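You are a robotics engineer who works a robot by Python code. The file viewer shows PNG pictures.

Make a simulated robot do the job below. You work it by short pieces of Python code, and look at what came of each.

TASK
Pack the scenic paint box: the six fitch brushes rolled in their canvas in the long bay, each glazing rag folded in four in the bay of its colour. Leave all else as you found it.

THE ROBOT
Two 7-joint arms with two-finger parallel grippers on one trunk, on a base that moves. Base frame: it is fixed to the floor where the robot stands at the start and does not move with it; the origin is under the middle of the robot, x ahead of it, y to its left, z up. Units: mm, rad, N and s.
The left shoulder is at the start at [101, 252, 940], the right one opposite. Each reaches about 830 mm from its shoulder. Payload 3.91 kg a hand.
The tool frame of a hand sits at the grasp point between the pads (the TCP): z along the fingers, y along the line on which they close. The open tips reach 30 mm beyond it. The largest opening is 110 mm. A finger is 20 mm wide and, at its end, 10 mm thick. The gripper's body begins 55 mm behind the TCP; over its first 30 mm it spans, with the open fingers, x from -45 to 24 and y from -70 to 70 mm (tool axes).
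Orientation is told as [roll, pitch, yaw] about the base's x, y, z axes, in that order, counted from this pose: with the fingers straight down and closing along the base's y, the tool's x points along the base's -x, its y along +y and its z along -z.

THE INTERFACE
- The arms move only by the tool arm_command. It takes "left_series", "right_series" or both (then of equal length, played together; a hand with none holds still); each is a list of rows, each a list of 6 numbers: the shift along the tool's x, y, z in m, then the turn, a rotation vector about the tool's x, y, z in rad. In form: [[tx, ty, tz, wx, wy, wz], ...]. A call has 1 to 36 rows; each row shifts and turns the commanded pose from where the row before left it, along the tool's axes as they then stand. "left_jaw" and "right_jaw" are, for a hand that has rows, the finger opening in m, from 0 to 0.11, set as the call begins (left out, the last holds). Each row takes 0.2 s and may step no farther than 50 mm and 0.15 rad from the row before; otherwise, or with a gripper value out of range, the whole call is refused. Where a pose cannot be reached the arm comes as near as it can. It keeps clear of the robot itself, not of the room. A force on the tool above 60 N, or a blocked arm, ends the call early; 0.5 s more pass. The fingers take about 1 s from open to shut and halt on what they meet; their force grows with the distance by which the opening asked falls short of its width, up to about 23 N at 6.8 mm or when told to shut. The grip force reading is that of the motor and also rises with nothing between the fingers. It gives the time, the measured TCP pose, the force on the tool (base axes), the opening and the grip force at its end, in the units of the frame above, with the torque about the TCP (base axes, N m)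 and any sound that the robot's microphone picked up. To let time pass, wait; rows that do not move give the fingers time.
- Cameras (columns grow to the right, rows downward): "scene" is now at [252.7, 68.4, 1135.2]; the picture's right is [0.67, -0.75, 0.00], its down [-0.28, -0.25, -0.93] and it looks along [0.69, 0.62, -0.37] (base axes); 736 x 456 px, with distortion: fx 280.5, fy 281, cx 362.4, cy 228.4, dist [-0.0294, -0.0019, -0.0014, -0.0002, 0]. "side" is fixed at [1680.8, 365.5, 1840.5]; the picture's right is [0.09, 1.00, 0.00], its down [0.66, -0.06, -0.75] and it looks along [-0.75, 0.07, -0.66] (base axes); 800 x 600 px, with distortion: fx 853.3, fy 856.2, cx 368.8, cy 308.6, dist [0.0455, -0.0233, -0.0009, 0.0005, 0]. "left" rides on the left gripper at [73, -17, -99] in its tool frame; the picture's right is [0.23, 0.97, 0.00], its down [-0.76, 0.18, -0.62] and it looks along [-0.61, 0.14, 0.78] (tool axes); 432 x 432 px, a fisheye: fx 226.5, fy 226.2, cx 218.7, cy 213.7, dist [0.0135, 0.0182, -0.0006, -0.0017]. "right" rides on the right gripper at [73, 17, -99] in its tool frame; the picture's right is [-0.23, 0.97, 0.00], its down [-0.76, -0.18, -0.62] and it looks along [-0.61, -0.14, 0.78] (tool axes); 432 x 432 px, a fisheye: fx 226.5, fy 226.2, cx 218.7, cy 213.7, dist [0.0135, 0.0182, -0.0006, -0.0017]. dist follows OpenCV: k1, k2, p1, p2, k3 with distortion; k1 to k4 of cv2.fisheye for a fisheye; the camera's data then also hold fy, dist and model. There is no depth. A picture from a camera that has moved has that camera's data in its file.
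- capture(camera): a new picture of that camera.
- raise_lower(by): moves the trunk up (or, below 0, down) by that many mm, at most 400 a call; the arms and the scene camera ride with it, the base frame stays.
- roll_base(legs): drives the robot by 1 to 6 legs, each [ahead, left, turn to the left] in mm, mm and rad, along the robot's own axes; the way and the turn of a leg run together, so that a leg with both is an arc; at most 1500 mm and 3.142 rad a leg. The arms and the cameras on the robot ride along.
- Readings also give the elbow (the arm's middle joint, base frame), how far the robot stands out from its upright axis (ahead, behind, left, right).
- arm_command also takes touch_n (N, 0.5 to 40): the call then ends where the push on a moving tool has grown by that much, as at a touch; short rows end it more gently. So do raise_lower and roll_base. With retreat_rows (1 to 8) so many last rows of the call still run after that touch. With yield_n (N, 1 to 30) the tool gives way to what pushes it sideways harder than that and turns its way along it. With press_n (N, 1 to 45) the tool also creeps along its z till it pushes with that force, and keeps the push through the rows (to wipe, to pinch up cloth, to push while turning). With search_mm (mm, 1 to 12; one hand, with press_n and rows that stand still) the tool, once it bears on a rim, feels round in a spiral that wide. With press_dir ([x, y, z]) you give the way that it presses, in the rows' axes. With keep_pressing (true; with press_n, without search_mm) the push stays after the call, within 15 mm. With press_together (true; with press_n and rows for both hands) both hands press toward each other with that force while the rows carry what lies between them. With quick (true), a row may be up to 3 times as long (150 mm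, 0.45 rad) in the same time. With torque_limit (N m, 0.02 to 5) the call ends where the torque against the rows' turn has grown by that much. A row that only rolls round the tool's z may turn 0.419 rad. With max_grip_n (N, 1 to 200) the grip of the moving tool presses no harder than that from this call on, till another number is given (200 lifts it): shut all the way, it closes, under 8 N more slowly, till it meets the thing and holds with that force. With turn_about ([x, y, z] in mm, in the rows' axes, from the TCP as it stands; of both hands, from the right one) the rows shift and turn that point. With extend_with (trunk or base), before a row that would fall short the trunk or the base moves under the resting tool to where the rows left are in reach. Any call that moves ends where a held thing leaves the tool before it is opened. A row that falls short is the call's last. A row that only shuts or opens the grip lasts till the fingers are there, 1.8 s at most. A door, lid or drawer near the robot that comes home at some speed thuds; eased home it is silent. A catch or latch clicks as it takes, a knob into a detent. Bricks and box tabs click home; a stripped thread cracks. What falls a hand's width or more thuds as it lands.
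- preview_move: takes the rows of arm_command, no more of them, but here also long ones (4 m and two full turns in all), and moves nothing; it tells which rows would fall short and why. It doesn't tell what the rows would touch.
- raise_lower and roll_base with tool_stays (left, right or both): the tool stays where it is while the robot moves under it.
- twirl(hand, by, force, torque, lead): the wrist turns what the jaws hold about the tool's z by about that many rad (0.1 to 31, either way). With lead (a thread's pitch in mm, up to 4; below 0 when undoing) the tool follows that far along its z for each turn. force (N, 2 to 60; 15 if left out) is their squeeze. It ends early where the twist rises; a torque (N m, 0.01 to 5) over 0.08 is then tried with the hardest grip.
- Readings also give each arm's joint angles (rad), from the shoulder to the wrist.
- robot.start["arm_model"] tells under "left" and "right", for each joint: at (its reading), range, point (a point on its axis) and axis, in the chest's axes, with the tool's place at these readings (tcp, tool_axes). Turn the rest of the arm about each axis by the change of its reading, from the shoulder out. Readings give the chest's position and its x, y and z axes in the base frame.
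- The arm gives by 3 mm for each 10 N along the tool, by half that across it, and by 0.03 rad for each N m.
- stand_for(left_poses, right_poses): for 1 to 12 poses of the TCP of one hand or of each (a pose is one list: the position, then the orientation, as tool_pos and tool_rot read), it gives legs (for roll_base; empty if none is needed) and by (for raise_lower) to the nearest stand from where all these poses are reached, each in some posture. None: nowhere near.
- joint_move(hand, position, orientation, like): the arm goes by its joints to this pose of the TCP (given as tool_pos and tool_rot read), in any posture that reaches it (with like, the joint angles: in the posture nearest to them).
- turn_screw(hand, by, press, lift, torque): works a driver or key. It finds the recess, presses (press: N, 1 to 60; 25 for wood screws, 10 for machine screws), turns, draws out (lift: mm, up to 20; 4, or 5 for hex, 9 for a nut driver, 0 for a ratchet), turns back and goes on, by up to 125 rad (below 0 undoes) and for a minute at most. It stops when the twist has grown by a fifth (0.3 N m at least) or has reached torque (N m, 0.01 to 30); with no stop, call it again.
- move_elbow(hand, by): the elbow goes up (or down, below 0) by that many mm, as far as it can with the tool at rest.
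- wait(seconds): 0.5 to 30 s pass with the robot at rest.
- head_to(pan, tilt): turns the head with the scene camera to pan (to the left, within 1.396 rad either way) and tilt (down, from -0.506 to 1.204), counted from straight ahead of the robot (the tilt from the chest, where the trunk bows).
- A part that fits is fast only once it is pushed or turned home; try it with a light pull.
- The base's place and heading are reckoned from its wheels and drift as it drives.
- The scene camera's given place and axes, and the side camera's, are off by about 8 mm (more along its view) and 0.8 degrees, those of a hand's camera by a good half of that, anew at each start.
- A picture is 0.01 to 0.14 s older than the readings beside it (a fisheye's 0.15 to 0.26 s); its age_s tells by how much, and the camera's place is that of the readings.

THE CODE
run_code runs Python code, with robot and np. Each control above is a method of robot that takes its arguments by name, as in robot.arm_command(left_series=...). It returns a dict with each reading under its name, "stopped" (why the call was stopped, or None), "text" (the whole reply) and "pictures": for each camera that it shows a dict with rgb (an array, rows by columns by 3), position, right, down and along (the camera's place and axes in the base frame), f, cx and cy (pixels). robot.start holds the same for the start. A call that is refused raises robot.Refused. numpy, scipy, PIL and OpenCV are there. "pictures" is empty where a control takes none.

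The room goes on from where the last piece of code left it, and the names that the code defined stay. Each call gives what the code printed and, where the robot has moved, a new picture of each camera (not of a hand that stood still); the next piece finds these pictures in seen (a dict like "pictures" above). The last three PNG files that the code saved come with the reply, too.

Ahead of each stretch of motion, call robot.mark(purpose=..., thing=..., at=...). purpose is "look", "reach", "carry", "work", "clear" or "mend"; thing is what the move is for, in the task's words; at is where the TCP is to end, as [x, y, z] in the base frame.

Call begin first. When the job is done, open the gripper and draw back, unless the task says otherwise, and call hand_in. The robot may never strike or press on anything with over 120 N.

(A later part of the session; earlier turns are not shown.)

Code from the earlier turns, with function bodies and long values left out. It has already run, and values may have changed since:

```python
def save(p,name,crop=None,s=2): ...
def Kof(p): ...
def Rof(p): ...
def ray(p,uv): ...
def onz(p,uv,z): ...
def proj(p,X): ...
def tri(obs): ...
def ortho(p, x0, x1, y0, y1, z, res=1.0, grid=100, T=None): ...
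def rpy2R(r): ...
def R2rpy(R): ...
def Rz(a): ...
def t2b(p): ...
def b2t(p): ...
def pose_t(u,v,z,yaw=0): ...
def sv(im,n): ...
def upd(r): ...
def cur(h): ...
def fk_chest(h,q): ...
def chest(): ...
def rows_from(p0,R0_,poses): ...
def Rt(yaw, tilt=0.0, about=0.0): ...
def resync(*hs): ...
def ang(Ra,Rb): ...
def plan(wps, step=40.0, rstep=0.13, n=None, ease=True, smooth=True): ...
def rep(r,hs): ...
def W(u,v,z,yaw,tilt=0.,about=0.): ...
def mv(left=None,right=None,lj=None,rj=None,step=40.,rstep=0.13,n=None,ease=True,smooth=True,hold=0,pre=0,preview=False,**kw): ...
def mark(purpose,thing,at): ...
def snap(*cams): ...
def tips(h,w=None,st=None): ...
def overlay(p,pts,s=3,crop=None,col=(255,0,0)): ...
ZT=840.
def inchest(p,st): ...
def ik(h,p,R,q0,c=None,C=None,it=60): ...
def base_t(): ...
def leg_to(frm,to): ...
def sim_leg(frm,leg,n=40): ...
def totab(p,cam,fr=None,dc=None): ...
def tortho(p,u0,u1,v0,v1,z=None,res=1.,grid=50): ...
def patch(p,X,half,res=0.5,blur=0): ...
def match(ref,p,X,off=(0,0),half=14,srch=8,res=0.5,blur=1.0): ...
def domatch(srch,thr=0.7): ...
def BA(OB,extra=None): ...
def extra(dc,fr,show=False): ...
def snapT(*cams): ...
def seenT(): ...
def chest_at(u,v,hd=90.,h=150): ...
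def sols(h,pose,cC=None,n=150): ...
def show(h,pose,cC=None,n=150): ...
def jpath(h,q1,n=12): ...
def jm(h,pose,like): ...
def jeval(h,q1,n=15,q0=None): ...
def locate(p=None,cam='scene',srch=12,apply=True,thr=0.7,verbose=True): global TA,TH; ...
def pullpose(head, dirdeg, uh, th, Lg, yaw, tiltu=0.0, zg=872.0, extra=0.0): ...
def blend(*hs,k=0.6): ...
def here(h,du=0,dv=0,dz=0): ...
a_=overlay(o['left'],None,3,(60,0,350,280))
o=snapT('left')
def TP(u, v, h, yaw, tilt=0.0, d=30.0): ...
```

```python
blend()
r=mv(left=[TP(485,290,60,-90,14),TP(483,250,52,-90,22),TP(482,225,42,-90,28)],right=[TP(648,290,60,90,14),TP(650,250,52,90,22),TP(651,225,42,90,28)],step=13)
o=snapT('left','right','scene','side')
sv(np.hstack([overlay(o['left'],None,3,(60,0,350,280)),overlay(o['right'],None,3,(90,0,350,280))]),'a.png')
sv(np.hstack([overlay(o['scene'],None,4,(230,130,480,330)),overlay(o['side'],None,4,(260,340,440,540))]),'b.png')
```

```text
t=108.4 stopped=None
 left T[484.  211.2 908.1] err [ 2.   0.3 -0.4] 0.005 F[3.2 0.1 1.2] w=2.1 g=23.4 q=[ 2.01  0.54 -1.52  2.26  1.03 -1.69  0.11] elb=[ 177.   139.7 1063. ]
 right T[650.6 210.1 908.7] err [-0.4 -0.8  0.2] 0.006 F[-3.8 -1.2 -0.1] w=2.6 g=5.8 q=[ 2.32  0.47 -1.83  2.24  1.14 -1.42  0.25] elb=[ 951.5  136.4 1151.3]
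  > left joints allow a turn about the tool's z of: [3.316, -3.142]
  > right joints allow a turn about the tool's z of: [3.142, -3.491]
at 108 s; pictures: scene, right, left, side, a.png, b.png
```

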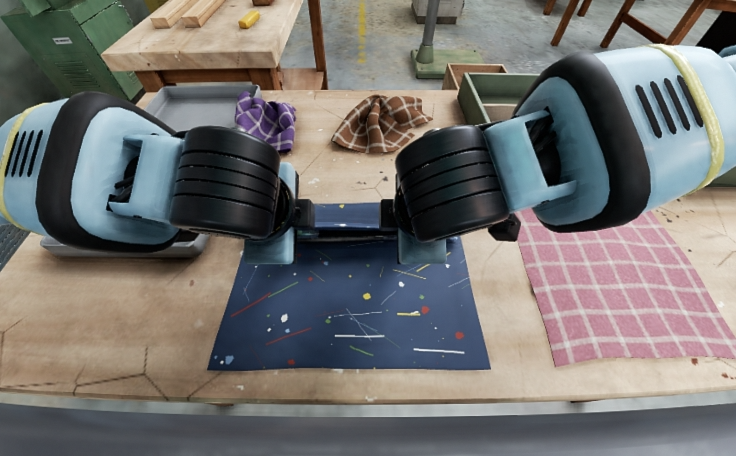

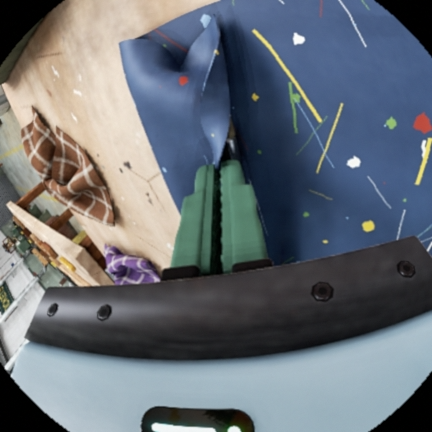

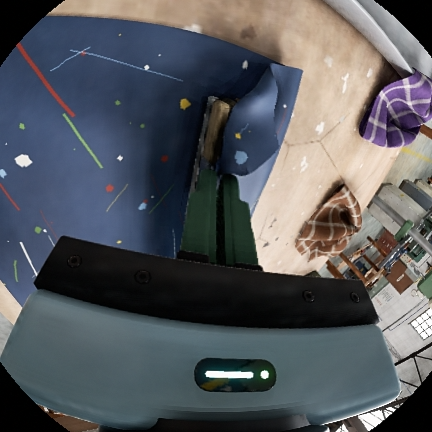

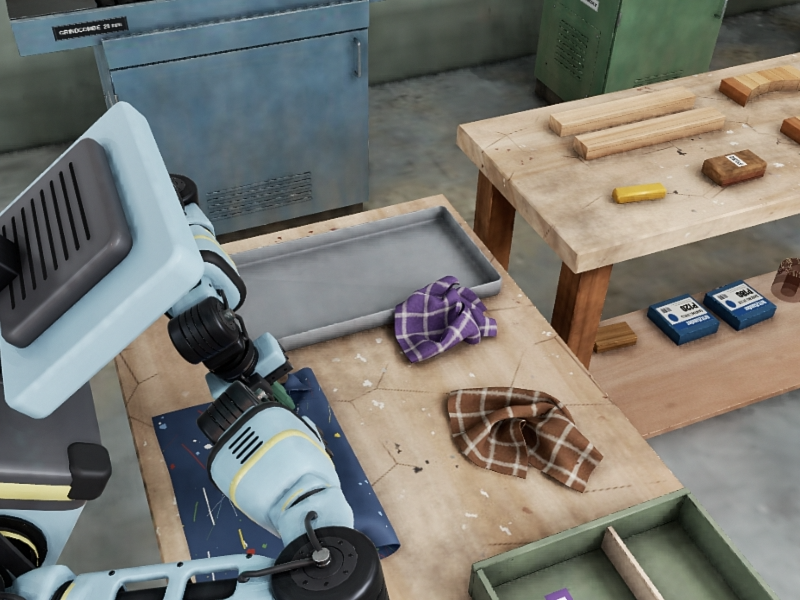

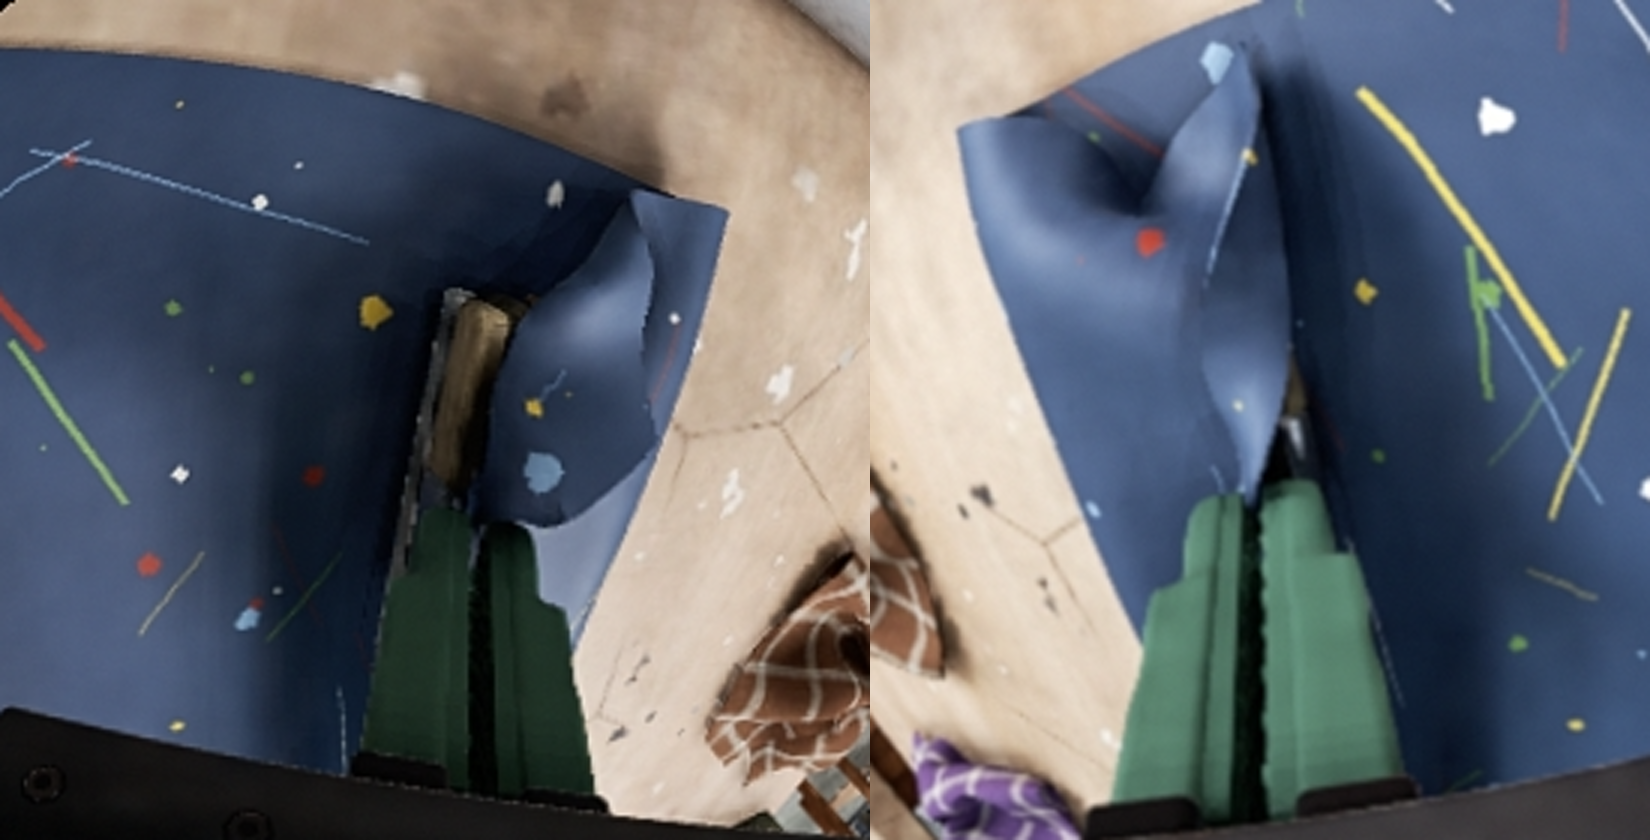

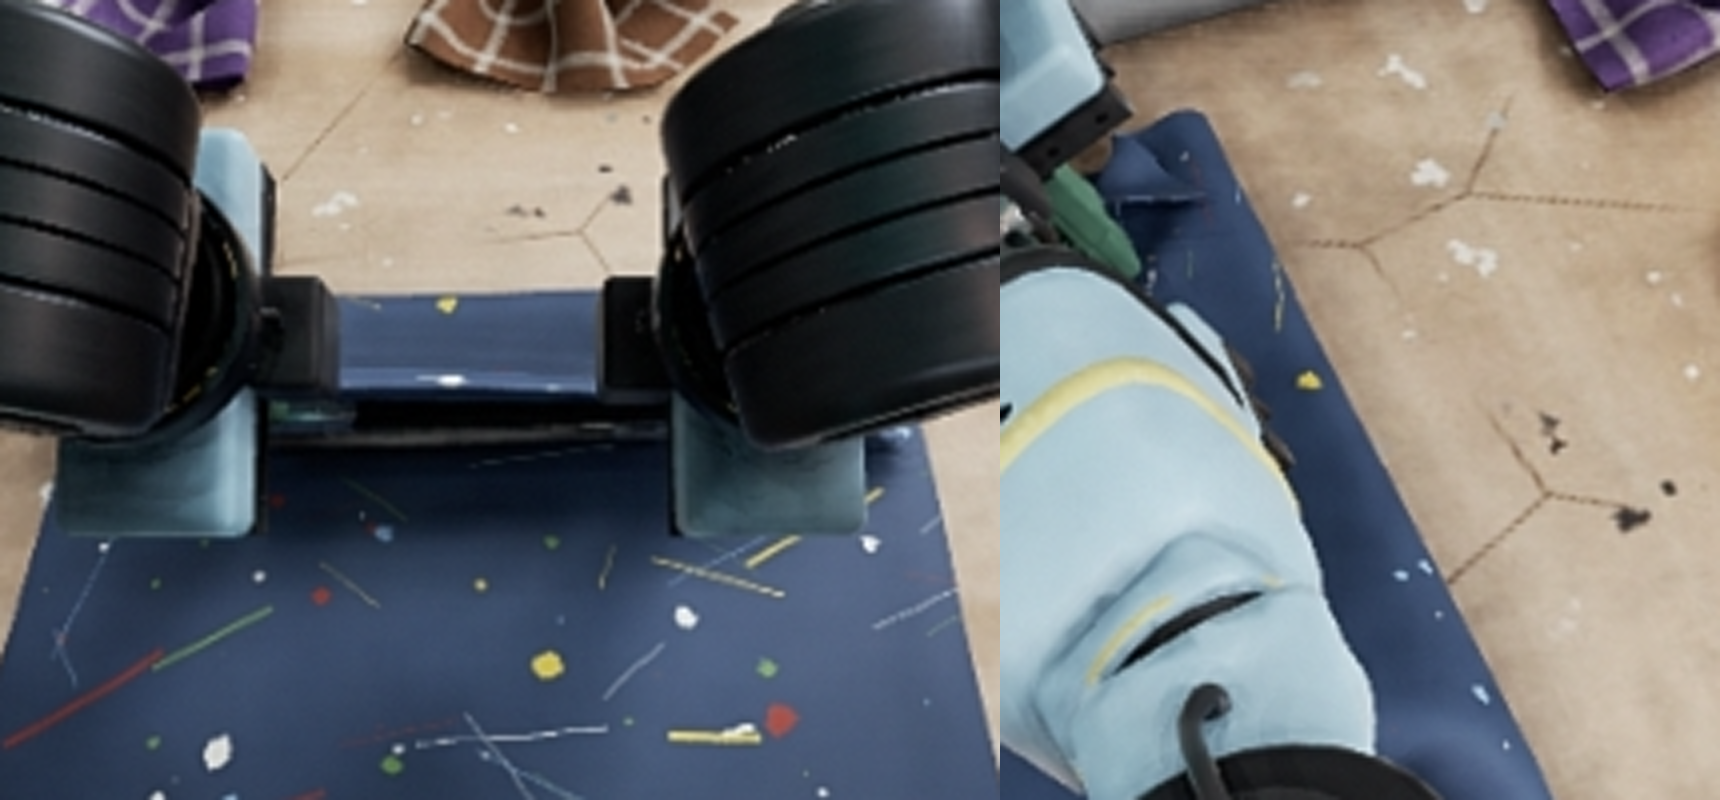

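```python
print('near',onz(o['scene'],(345,241),845),onz(o['scene'],(310,241),845),onz(o['scene'],(380,240),845))
print('far top (scene)',onz(o['scene'],(345,203.5),862),' far (side)',onz(o['side'],(310,368),855),onz(o['side'],(352,451),855),onz(o['side'],(399,547),855))
print('left near',onz(o['left'],(208,98),846),onz(o['left'],(195,180),846))
sv(np.vstack([tortho(o['left'],360,780,160,340,850,res=0.35,grid=20),tortho(o['right'],360,780,160,340,850,res=0.35,grid=20)]),'a.png')
```

```text
near [559.  226.2 845. ] [501.7 226.5 845. ] [616.3 227.8 845. ]
far top (scene) [557.9 292.1 862. ]  far (side) [392.9 292.2 855. ] [577.2 294.5 855. ] [750.6 294.8 855. ]
left near [435.1 226.9 846. ] [504.3 231.1 846. ]
at 108 s; pictures: a.png
```

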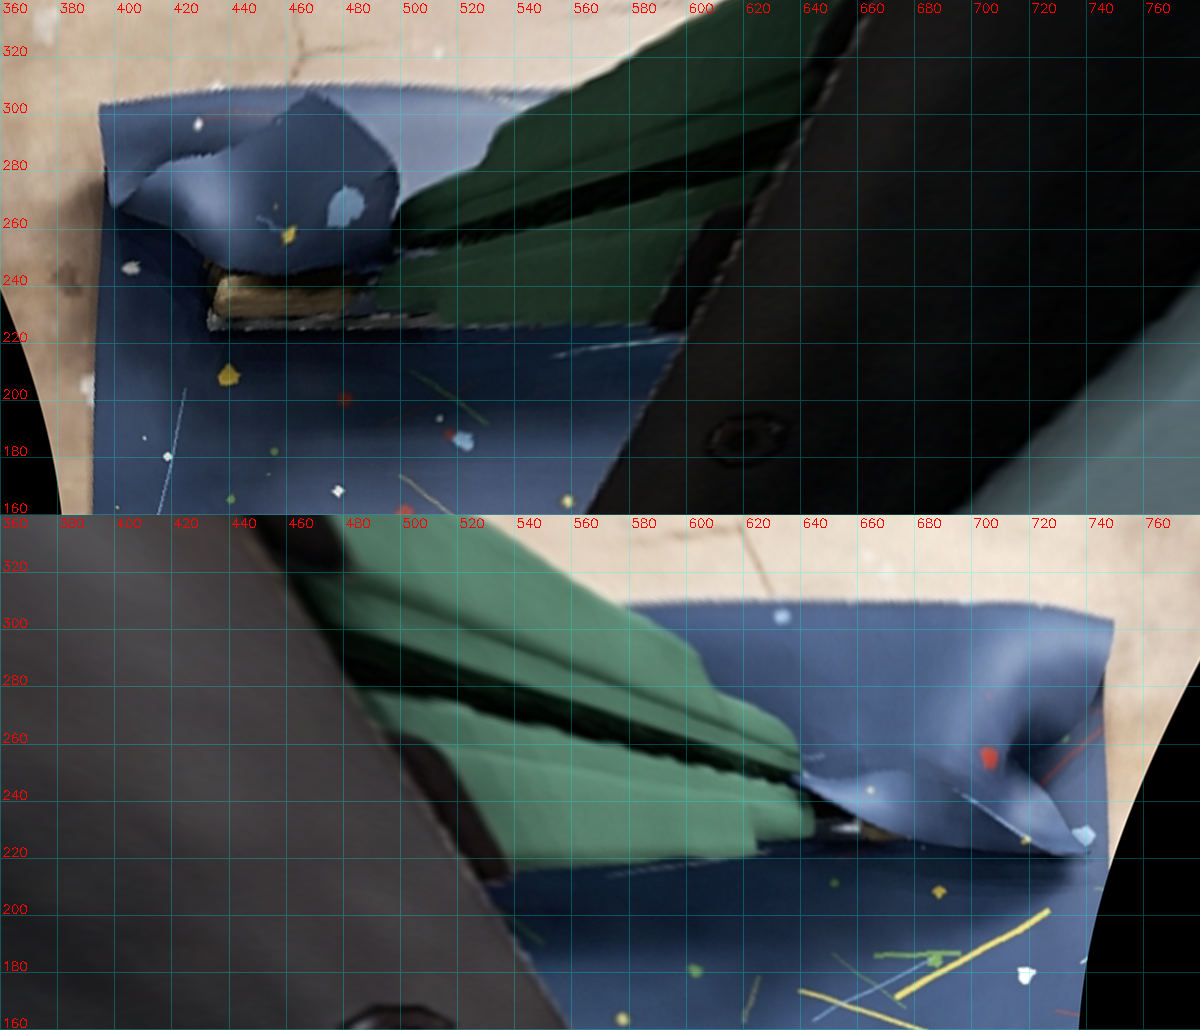

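```python
blend()
r=mv(left=[TP(485,213,32,-90,32),TP(485,211,17,-90,36)],right=[TP(649,213,32,90,32),TP(649,211,17,90,36)],step=10)
o=snapT('left','right')
a_=np.hstack([overlay(o['left'],None,3,(60,0,350,260)),overlay(o['right'],None,3,(90,0,350,260))])
sv(a_,'a.png')
```

```text
t=109.9 stopped=None
 left T[483.9 192.5 883.1] err [-1.1 -0.8  1.8] 0.010 F[0.6 0.7 3.8] w=3.0 g=22.7 q=[ 1.99  0.52 -1.64  2.38  0.79 -1.74  0.25] elb=[ 184.   144.1 1045.2]
 right T[647.6 194.4 878.1] err [-1.4  1.  -3.2] 0.004 F[-0.1 -0.3  1. ] w=2.8 g=6.4 q=[ 2.29  0.41 -1.93  2.33  0.91 -1.49  0.45] elb=[ 935.2  150.5 1131.3]
  > left joints allow a turn about the tool's z of: [4.014, -3.142]
  > right joints allow a turn about the tool's z of: [3.142, -3.316]
at 110 s; pictures: scene, right, left, side, a.png
```

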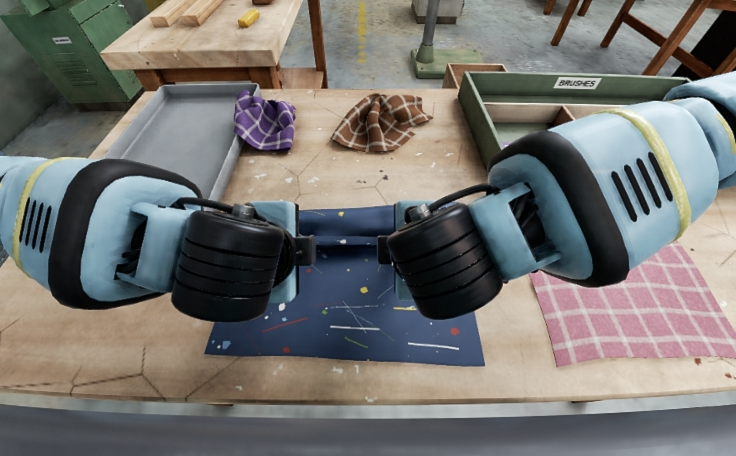

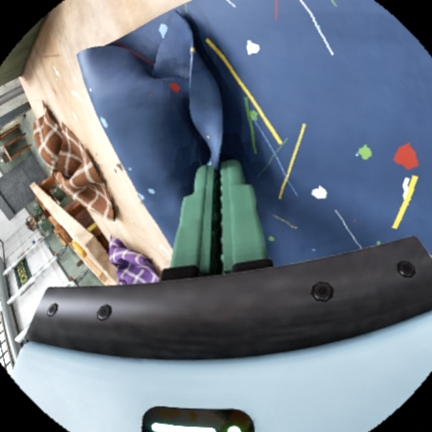

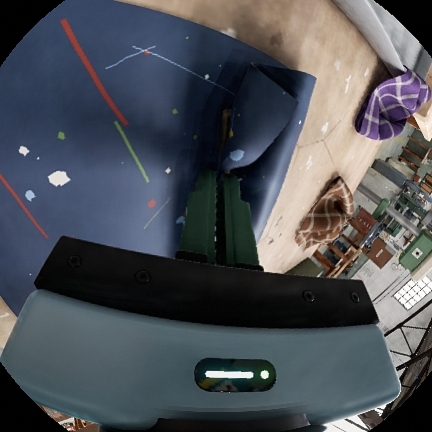

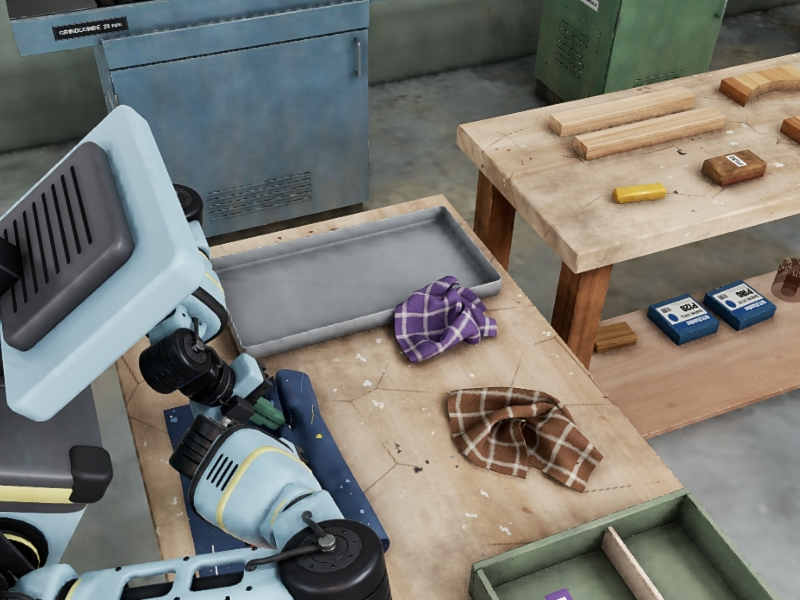

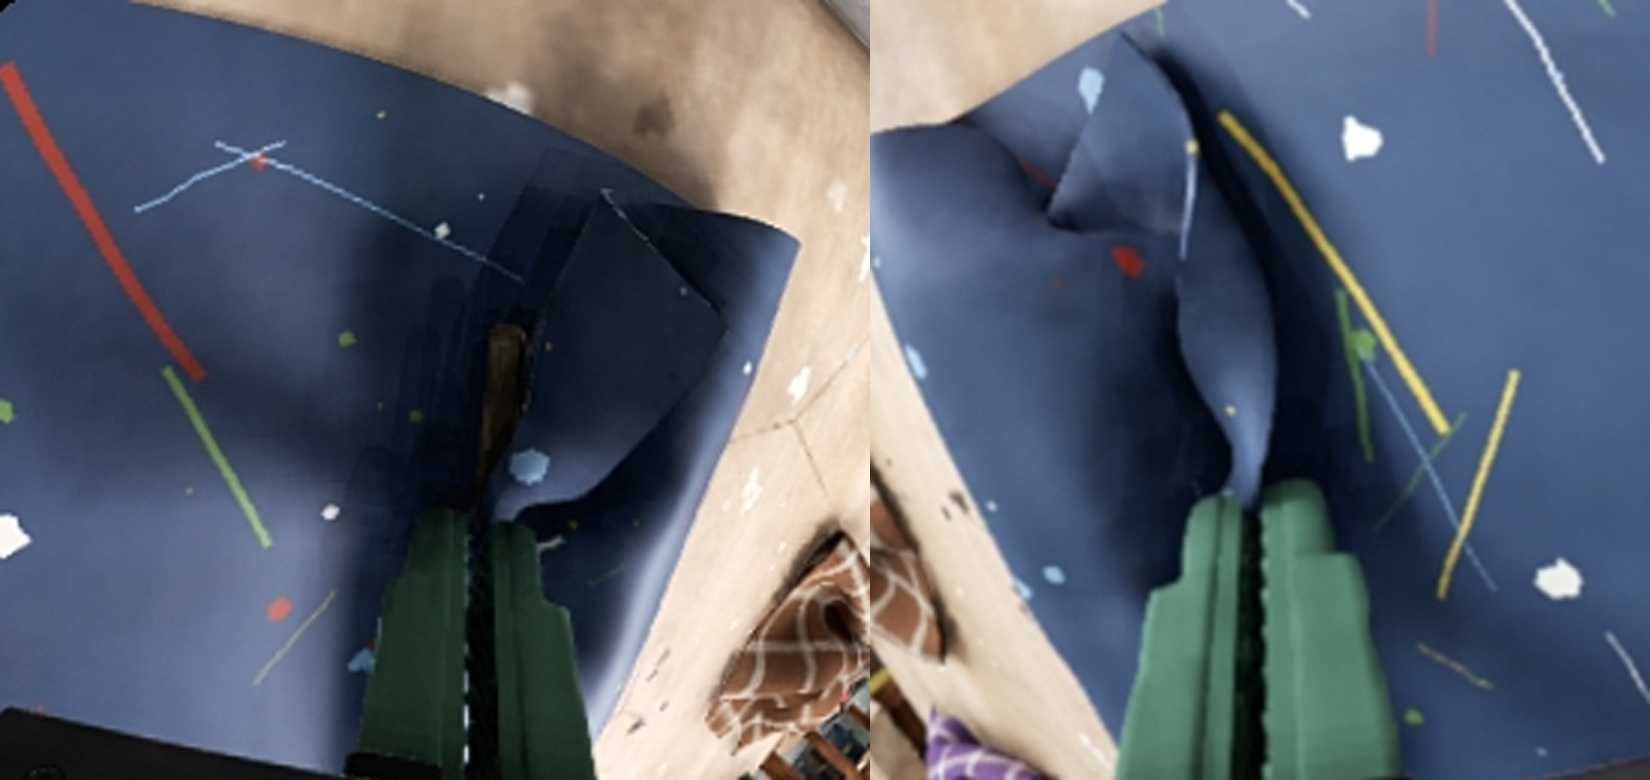

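```python
mark('clear','canvas',[485,190,900])
r=mv(left=[TP(485,209,19,-90,36)],right=[TP(649,209,19,90,36)],lj=18,rj=18,hold=2)
mark('reach','canvas roll',[490,255,930])
r=mv(left=[TP(485,190,42,-90,30),TP(487,210,78,-90,12),TP(490,258,80,-90,-8)],right=[TP(649,190,42,90,30),TP(649,210,78,90,12),TP(648,258,80,90,-8)],step=30)
o=snapT('left','right','scene','side')
sv(np.hstack([overlay(o['left'],None,3,(60,0,350,280)),overlay(o['right'],None,3,(90,0,350,280))]),'a.png')
sv(np.vstack([tortho(o['scene'],360,780,160,340,850,res=0.35,grid=20),tortho(o['side'],360,780,160,340,850,res=0.35,grid=20)]),'b.png')
```

```text
t=110.8 stopped=None
 left T[484.6 192.5 882.2] err [-0.4  1.2 -1.1] 0.005 F[ 0.5  0.7 -0.5] w=18.5 g=0.1 q=[ 1.98  0.53 -1.64  2.38  0.8  -1.73  0.24] elb=[ 181.   139.9 1042.8]
 right T[648.4 193.5 880.9] err [-0.6  2.2 -2.4] 0.004 F[-0.9  0.5  0.5] w=17.7 g=0.1 q=[ 2.3   0.41 -1.93  2.34  0.91 -1.5   0.45] elb=[ 932.7  149.6 1133.6]
  > left joints allow a turn about the tool's z of: [4.014, -3.142]
  > right joints allow a turn about the tool's z of: [3.142, -3.316]
t=113.0 stopped=None
 left T[490.1 261.6 946.7] err [ 0.1 -0.6 -3. ] 0.007 F[ 0.2  0.6 -0.1] w=18.5 g=0.0 q=[ 2.1   0.41 -1.42  1.62  1.71 -1.77 -0.33] elb=[ 215.7  152.9 1089.4]
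 right T[649.4 261.6 947.8] err [ 1.4 -0.6 -1.9] 0.006 F[ 0.4 -0.2  0.4] w=17.7 g=0.2 q=[ 2.29  0.38 -1.66  1.6   1.87 -1.6  -0.37] elb=[ 923.5  150.4 1138.4]
  > left joints allow a turn about the tool's z of: [2.618, -3.316]
  > right joints allow a turn about the tool's z of: [3.84, -2.618]
at 113 s; pictures: scene, right, left, side, a.png, b.png
```

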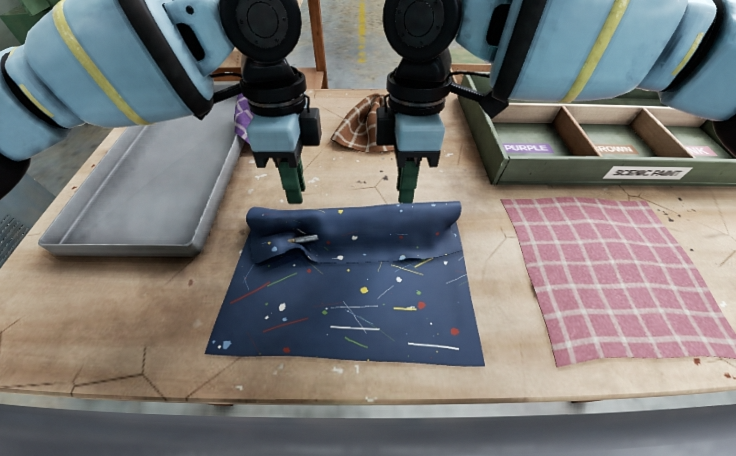

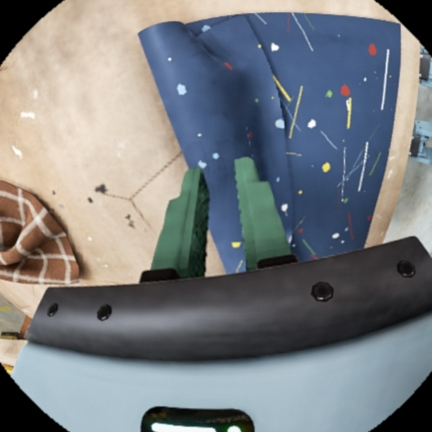

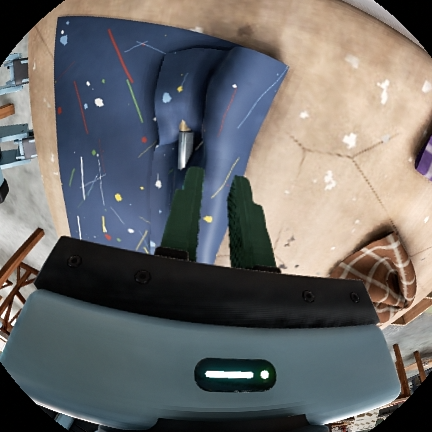

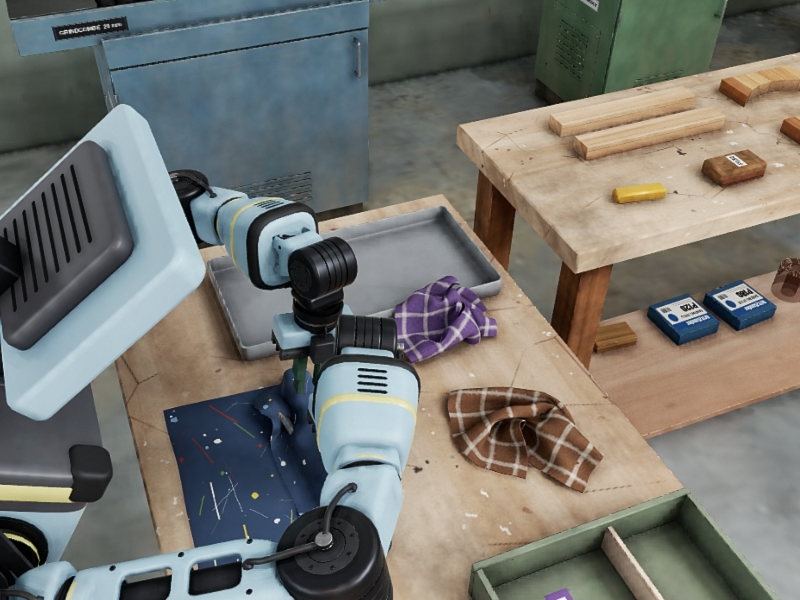

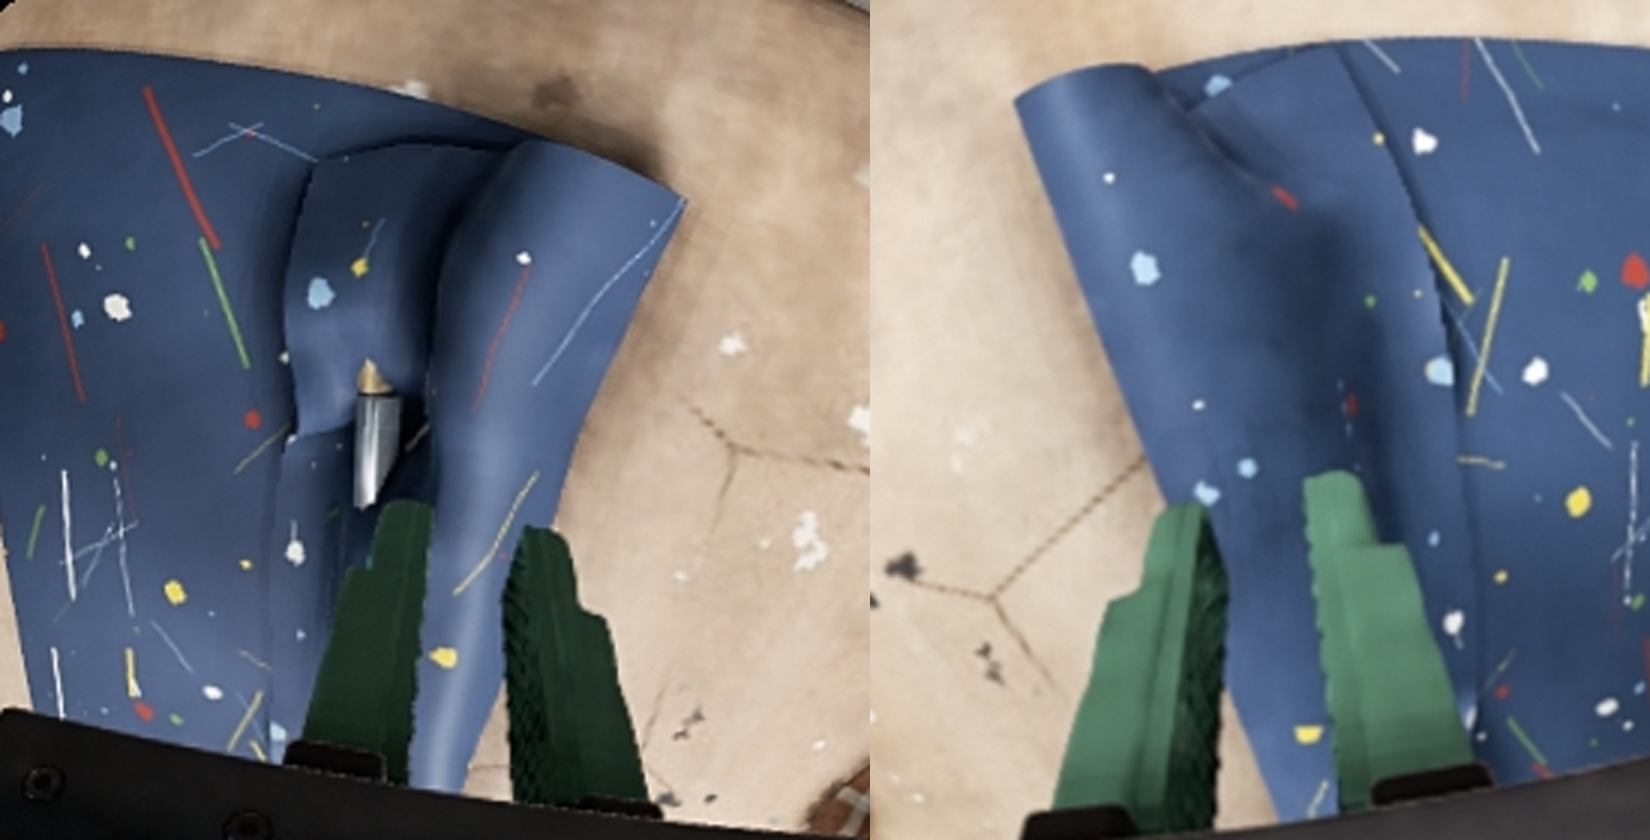

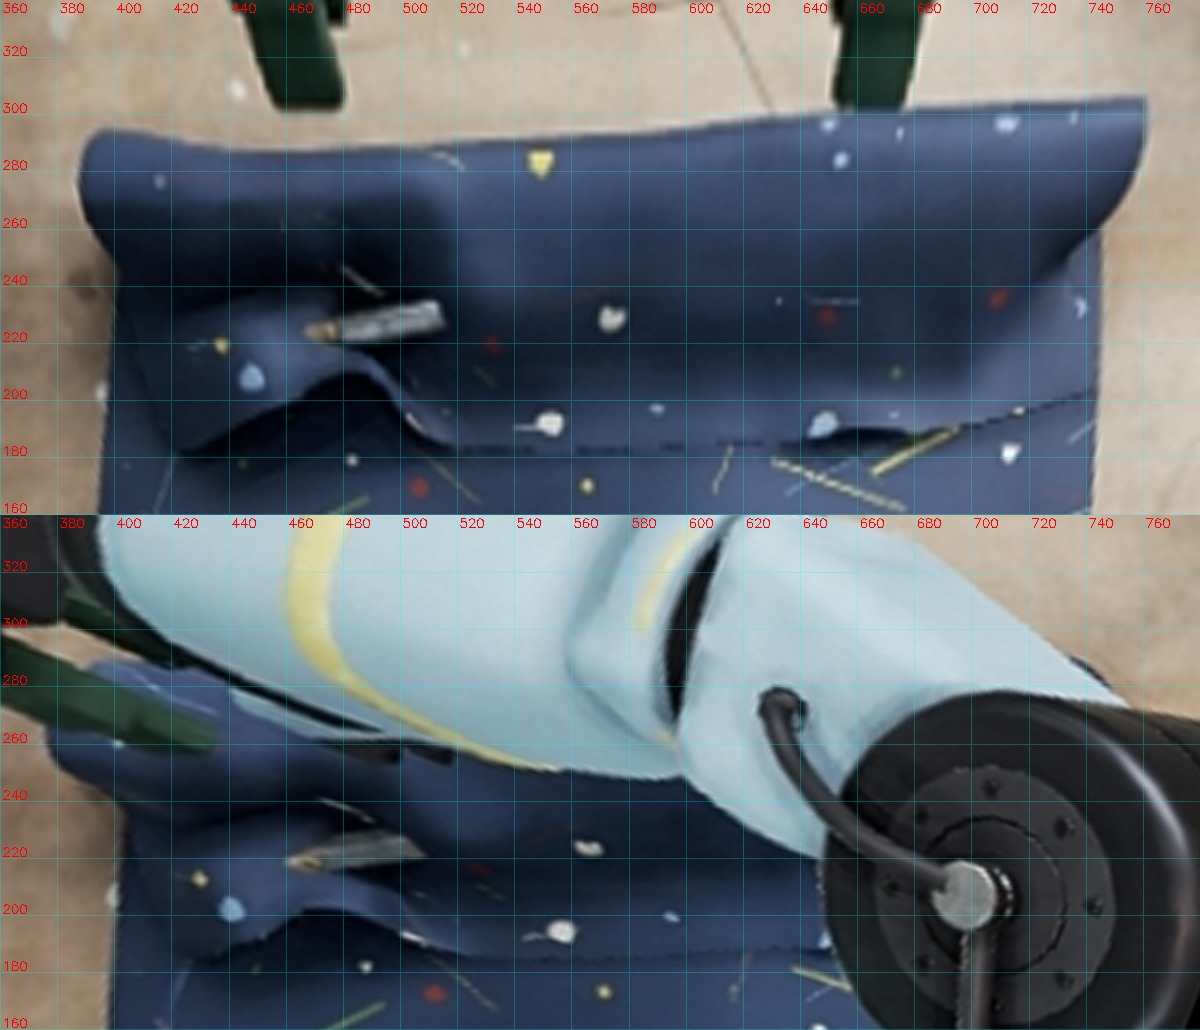

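```python
blend()
r=mv(left=[TP(497,248,45,-88,-3),TP(497,248,3,-88,0)],right=[TP(648,256,45,92,-3),TP(648,256,3,92,0)],lj=96,rj=96,step=14)
o=snapT('left','right')
a_=np.hstack([overlay(o['left'],None,2,(20,0,400,280)),overlay(o['right'],None,2,(40,0,420,280))])
mark('work','canvas roll',[497,215,885])
r=mv(left=[],right=[],lj=0,rj=0,hold=8,max_grip_n=8)
o=snapT('left','right')
sv(np.vstack([a_,np.hstack([overlay(o['left'],None,2,(20,0,400,280)),overlay(o['right'],None,2,(40,0,420,280))])]),'a.png')
```

```text
t=114.8 stopped=None
 left T[494.5 248.1 873.8] err [-2.5  0.1  0.8] 0.003 F[ 0.3 -0.6  1.2] w=96.0 g=0.0 q=[ 2.    0.45 -1.51  1.79  1.48 -1.61 -0.2 ] elb=[ 204.8  149.9 1052. ]
 right T[646.4 258.4 872.1] err [-1.6  2.4 -0.9] 0.003 F[0.2 0.1 2.8] w=96.1 g=0.1 q=[ 2.2   0.41 -1.77  1.74  1.63 -1.4  -0.3 ] elb=[ 934.2  150.1 1111.2]
  > left joints allow a turn about the tool's z of: [2.793, -3.316]
  > right joints allow a turn about the tool's z of: [3.316, -2.618]
t=121.1 stopped=None
 left T[494.  248.  873.8] err [-3.   0.   0.8] 0.004 F[0.  1.  1.6] w=41.6 g=7.0 q=[ 1.99  0.46 -1.5   1.8   1.48 -1.61 -0.2 ] elb=[ 200.7  148.5 1055.2]
 right T[646.  255.9 872.6] err [-2.  -0.1 -0.4] 0.006 F[ 0.5 -0.6  3.2] w=43.4 g=6.2 q=[ 2.2   0.41 -1.76  1.74  1.63 -1.41 -0.3 ] elb=[ 934.3  151.2 1109.8]
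  > left joints allow a turn about the tool's z of: [2.793, -3.316]
  > right joints allow a turn about the tool's z of: [3.316, -2.618]
at 121 s; pictures: scene, right, left, side, a.png
```

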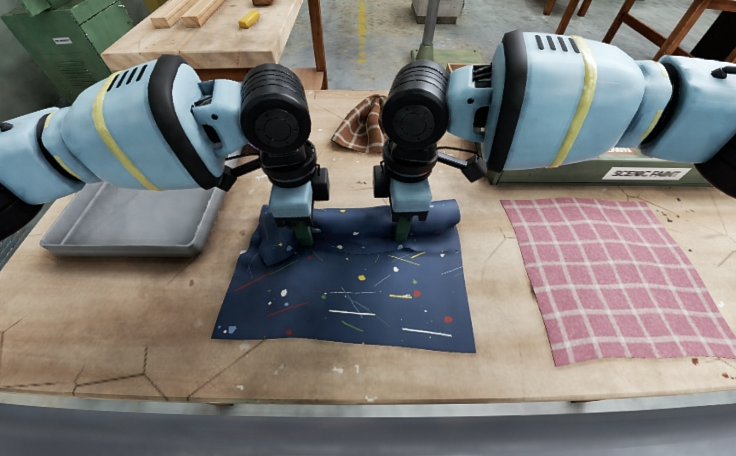

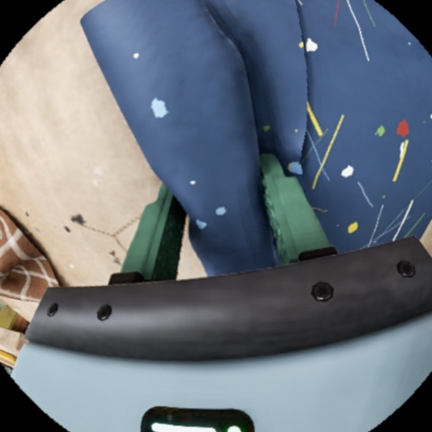

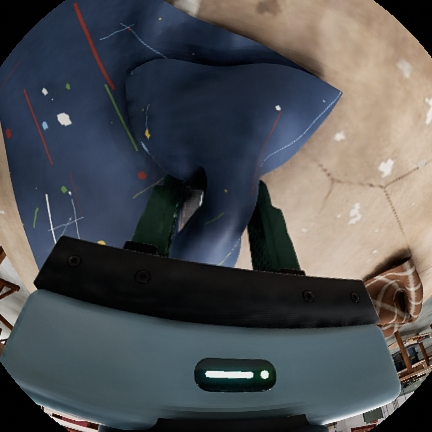

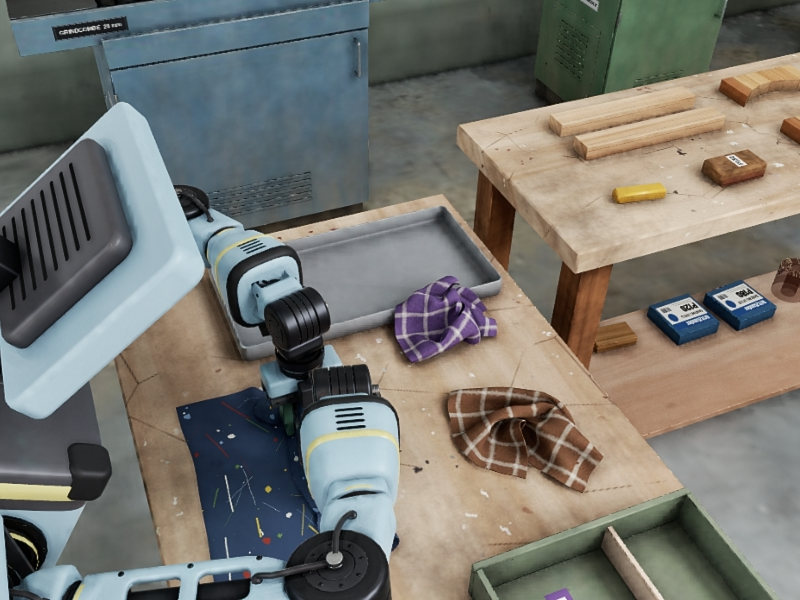

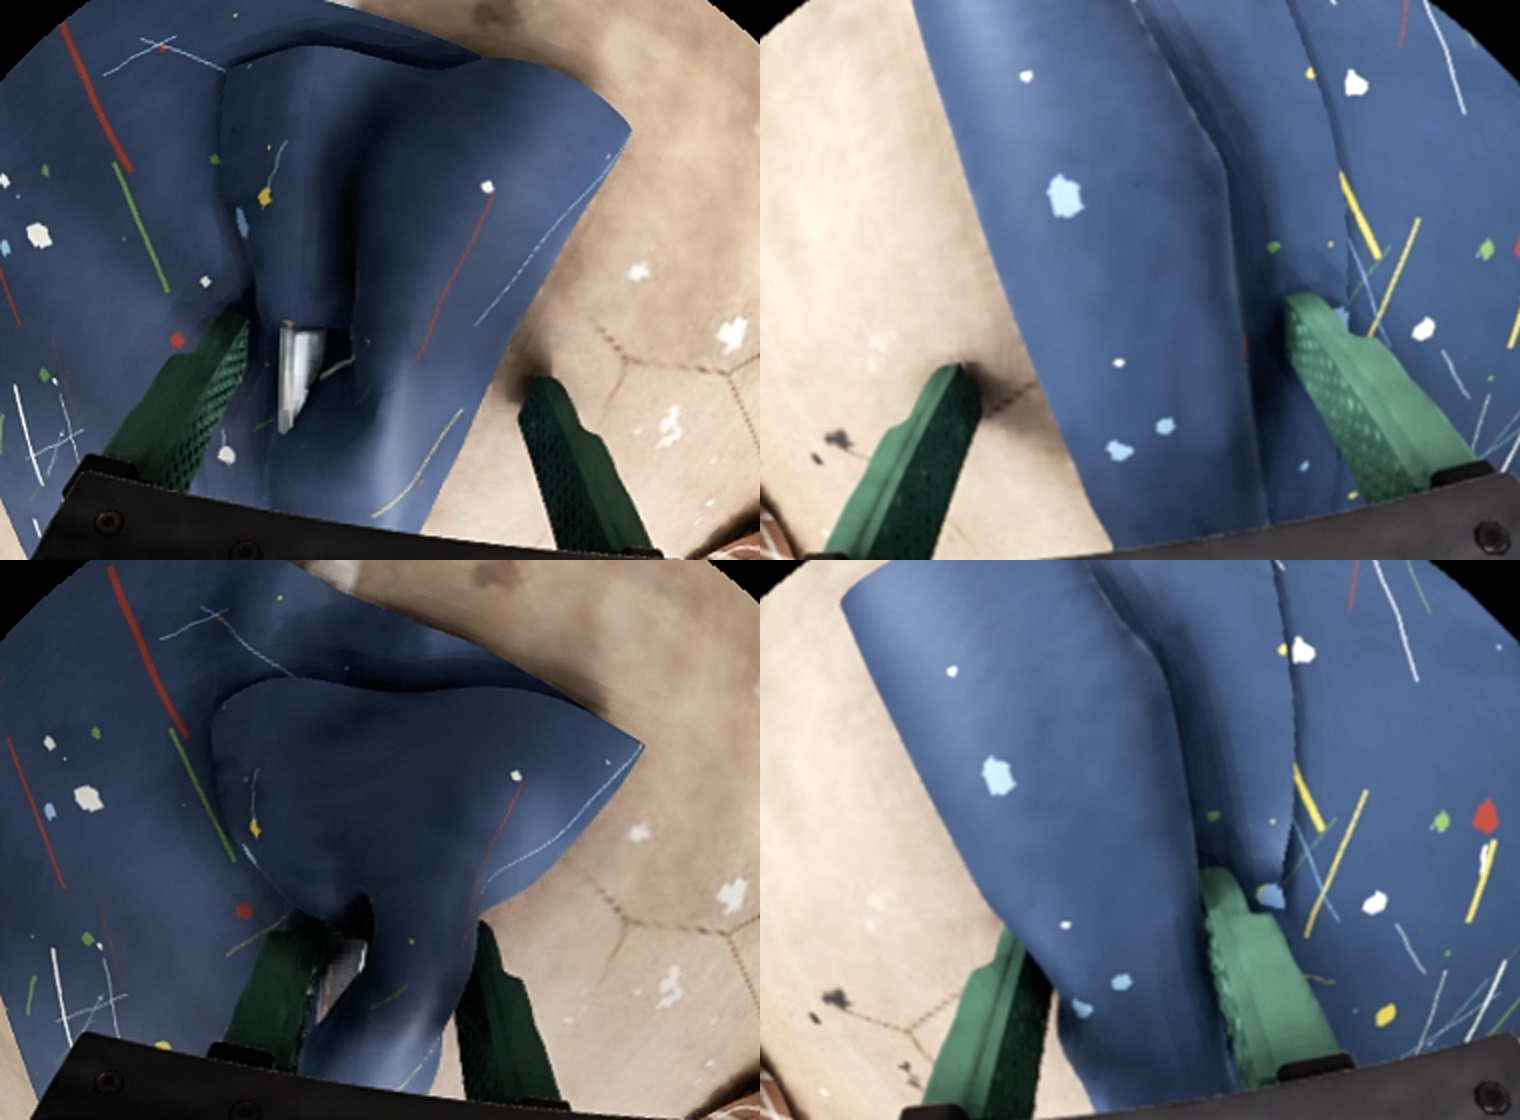

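```python
def RP(h,v,hc,tilt,d=13.,u=None,yaw=None):
    u=u if u is not None else UU[h]
    return TP(u,v,hc,yaw if yaw is not None else (-90 if h=='left' else 90),tilt,d)
UU={'left':495,'right':647}
resync()
key=[(253,30,10),(258,38,32),(265,46,55),(272,57,75)]
lw=[RP('left',v-2*(t<40),hc,t) for v,hc,t in key];rw=[RP('right',v+2*(t<40),hc,t) for v,hc,t in key]
r=mv(left=lw,right=rw,preview=True,rstep=0.1)
if 'short' not in r['text']:
    r=mv(left=lw,right=rw,rstep=0.1,max_grip_n=10)
    o=snapT('left','right','scene','side')
    sv(np.hstack([overlay(o['left'],None,2,(20,0,400,280)),overlay(o['right'],None,2,(40,0,420,280))]),'a.png')
    sv(np.hstack([overlay(o['scene'],None,4,(230,130,480,330)),overlay(o['side'],None,4,(240,360,420,560))]),'b.png')
```

```text
15 rows: every row is in reach
t=125.0 stopped=None
 left T[496.2 259.4 899.8] err [ 1.2 -0.1 -0.6] 0.003 F[-0.9 -0.3 -0.8] w=40.4 g=8.6 q=[ 2.02  0.41 -1.99  2.27 -0.   -1.83  0.38] elb=[ 213.3  154.6 1043.9]
 right T[648.2 260.3 900.1] err [ 1.2  0.9 -0.3] 0.011 F[1.1 1.  2.9] w=37.2 g=8.6 q=[ 2.21  0.3  -2.17  2.26  0.15 -1.81  0.61] elb=[ 899.2  160.9 1103.4]
  > left joints allow a turn about the tool's z of: [4.189, -4.189]
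  > right joints allow a turn about the tool's z of: [4.189, -4.189]
at 125 s; pictures: scene, right, left, side, a.png, b.png
```

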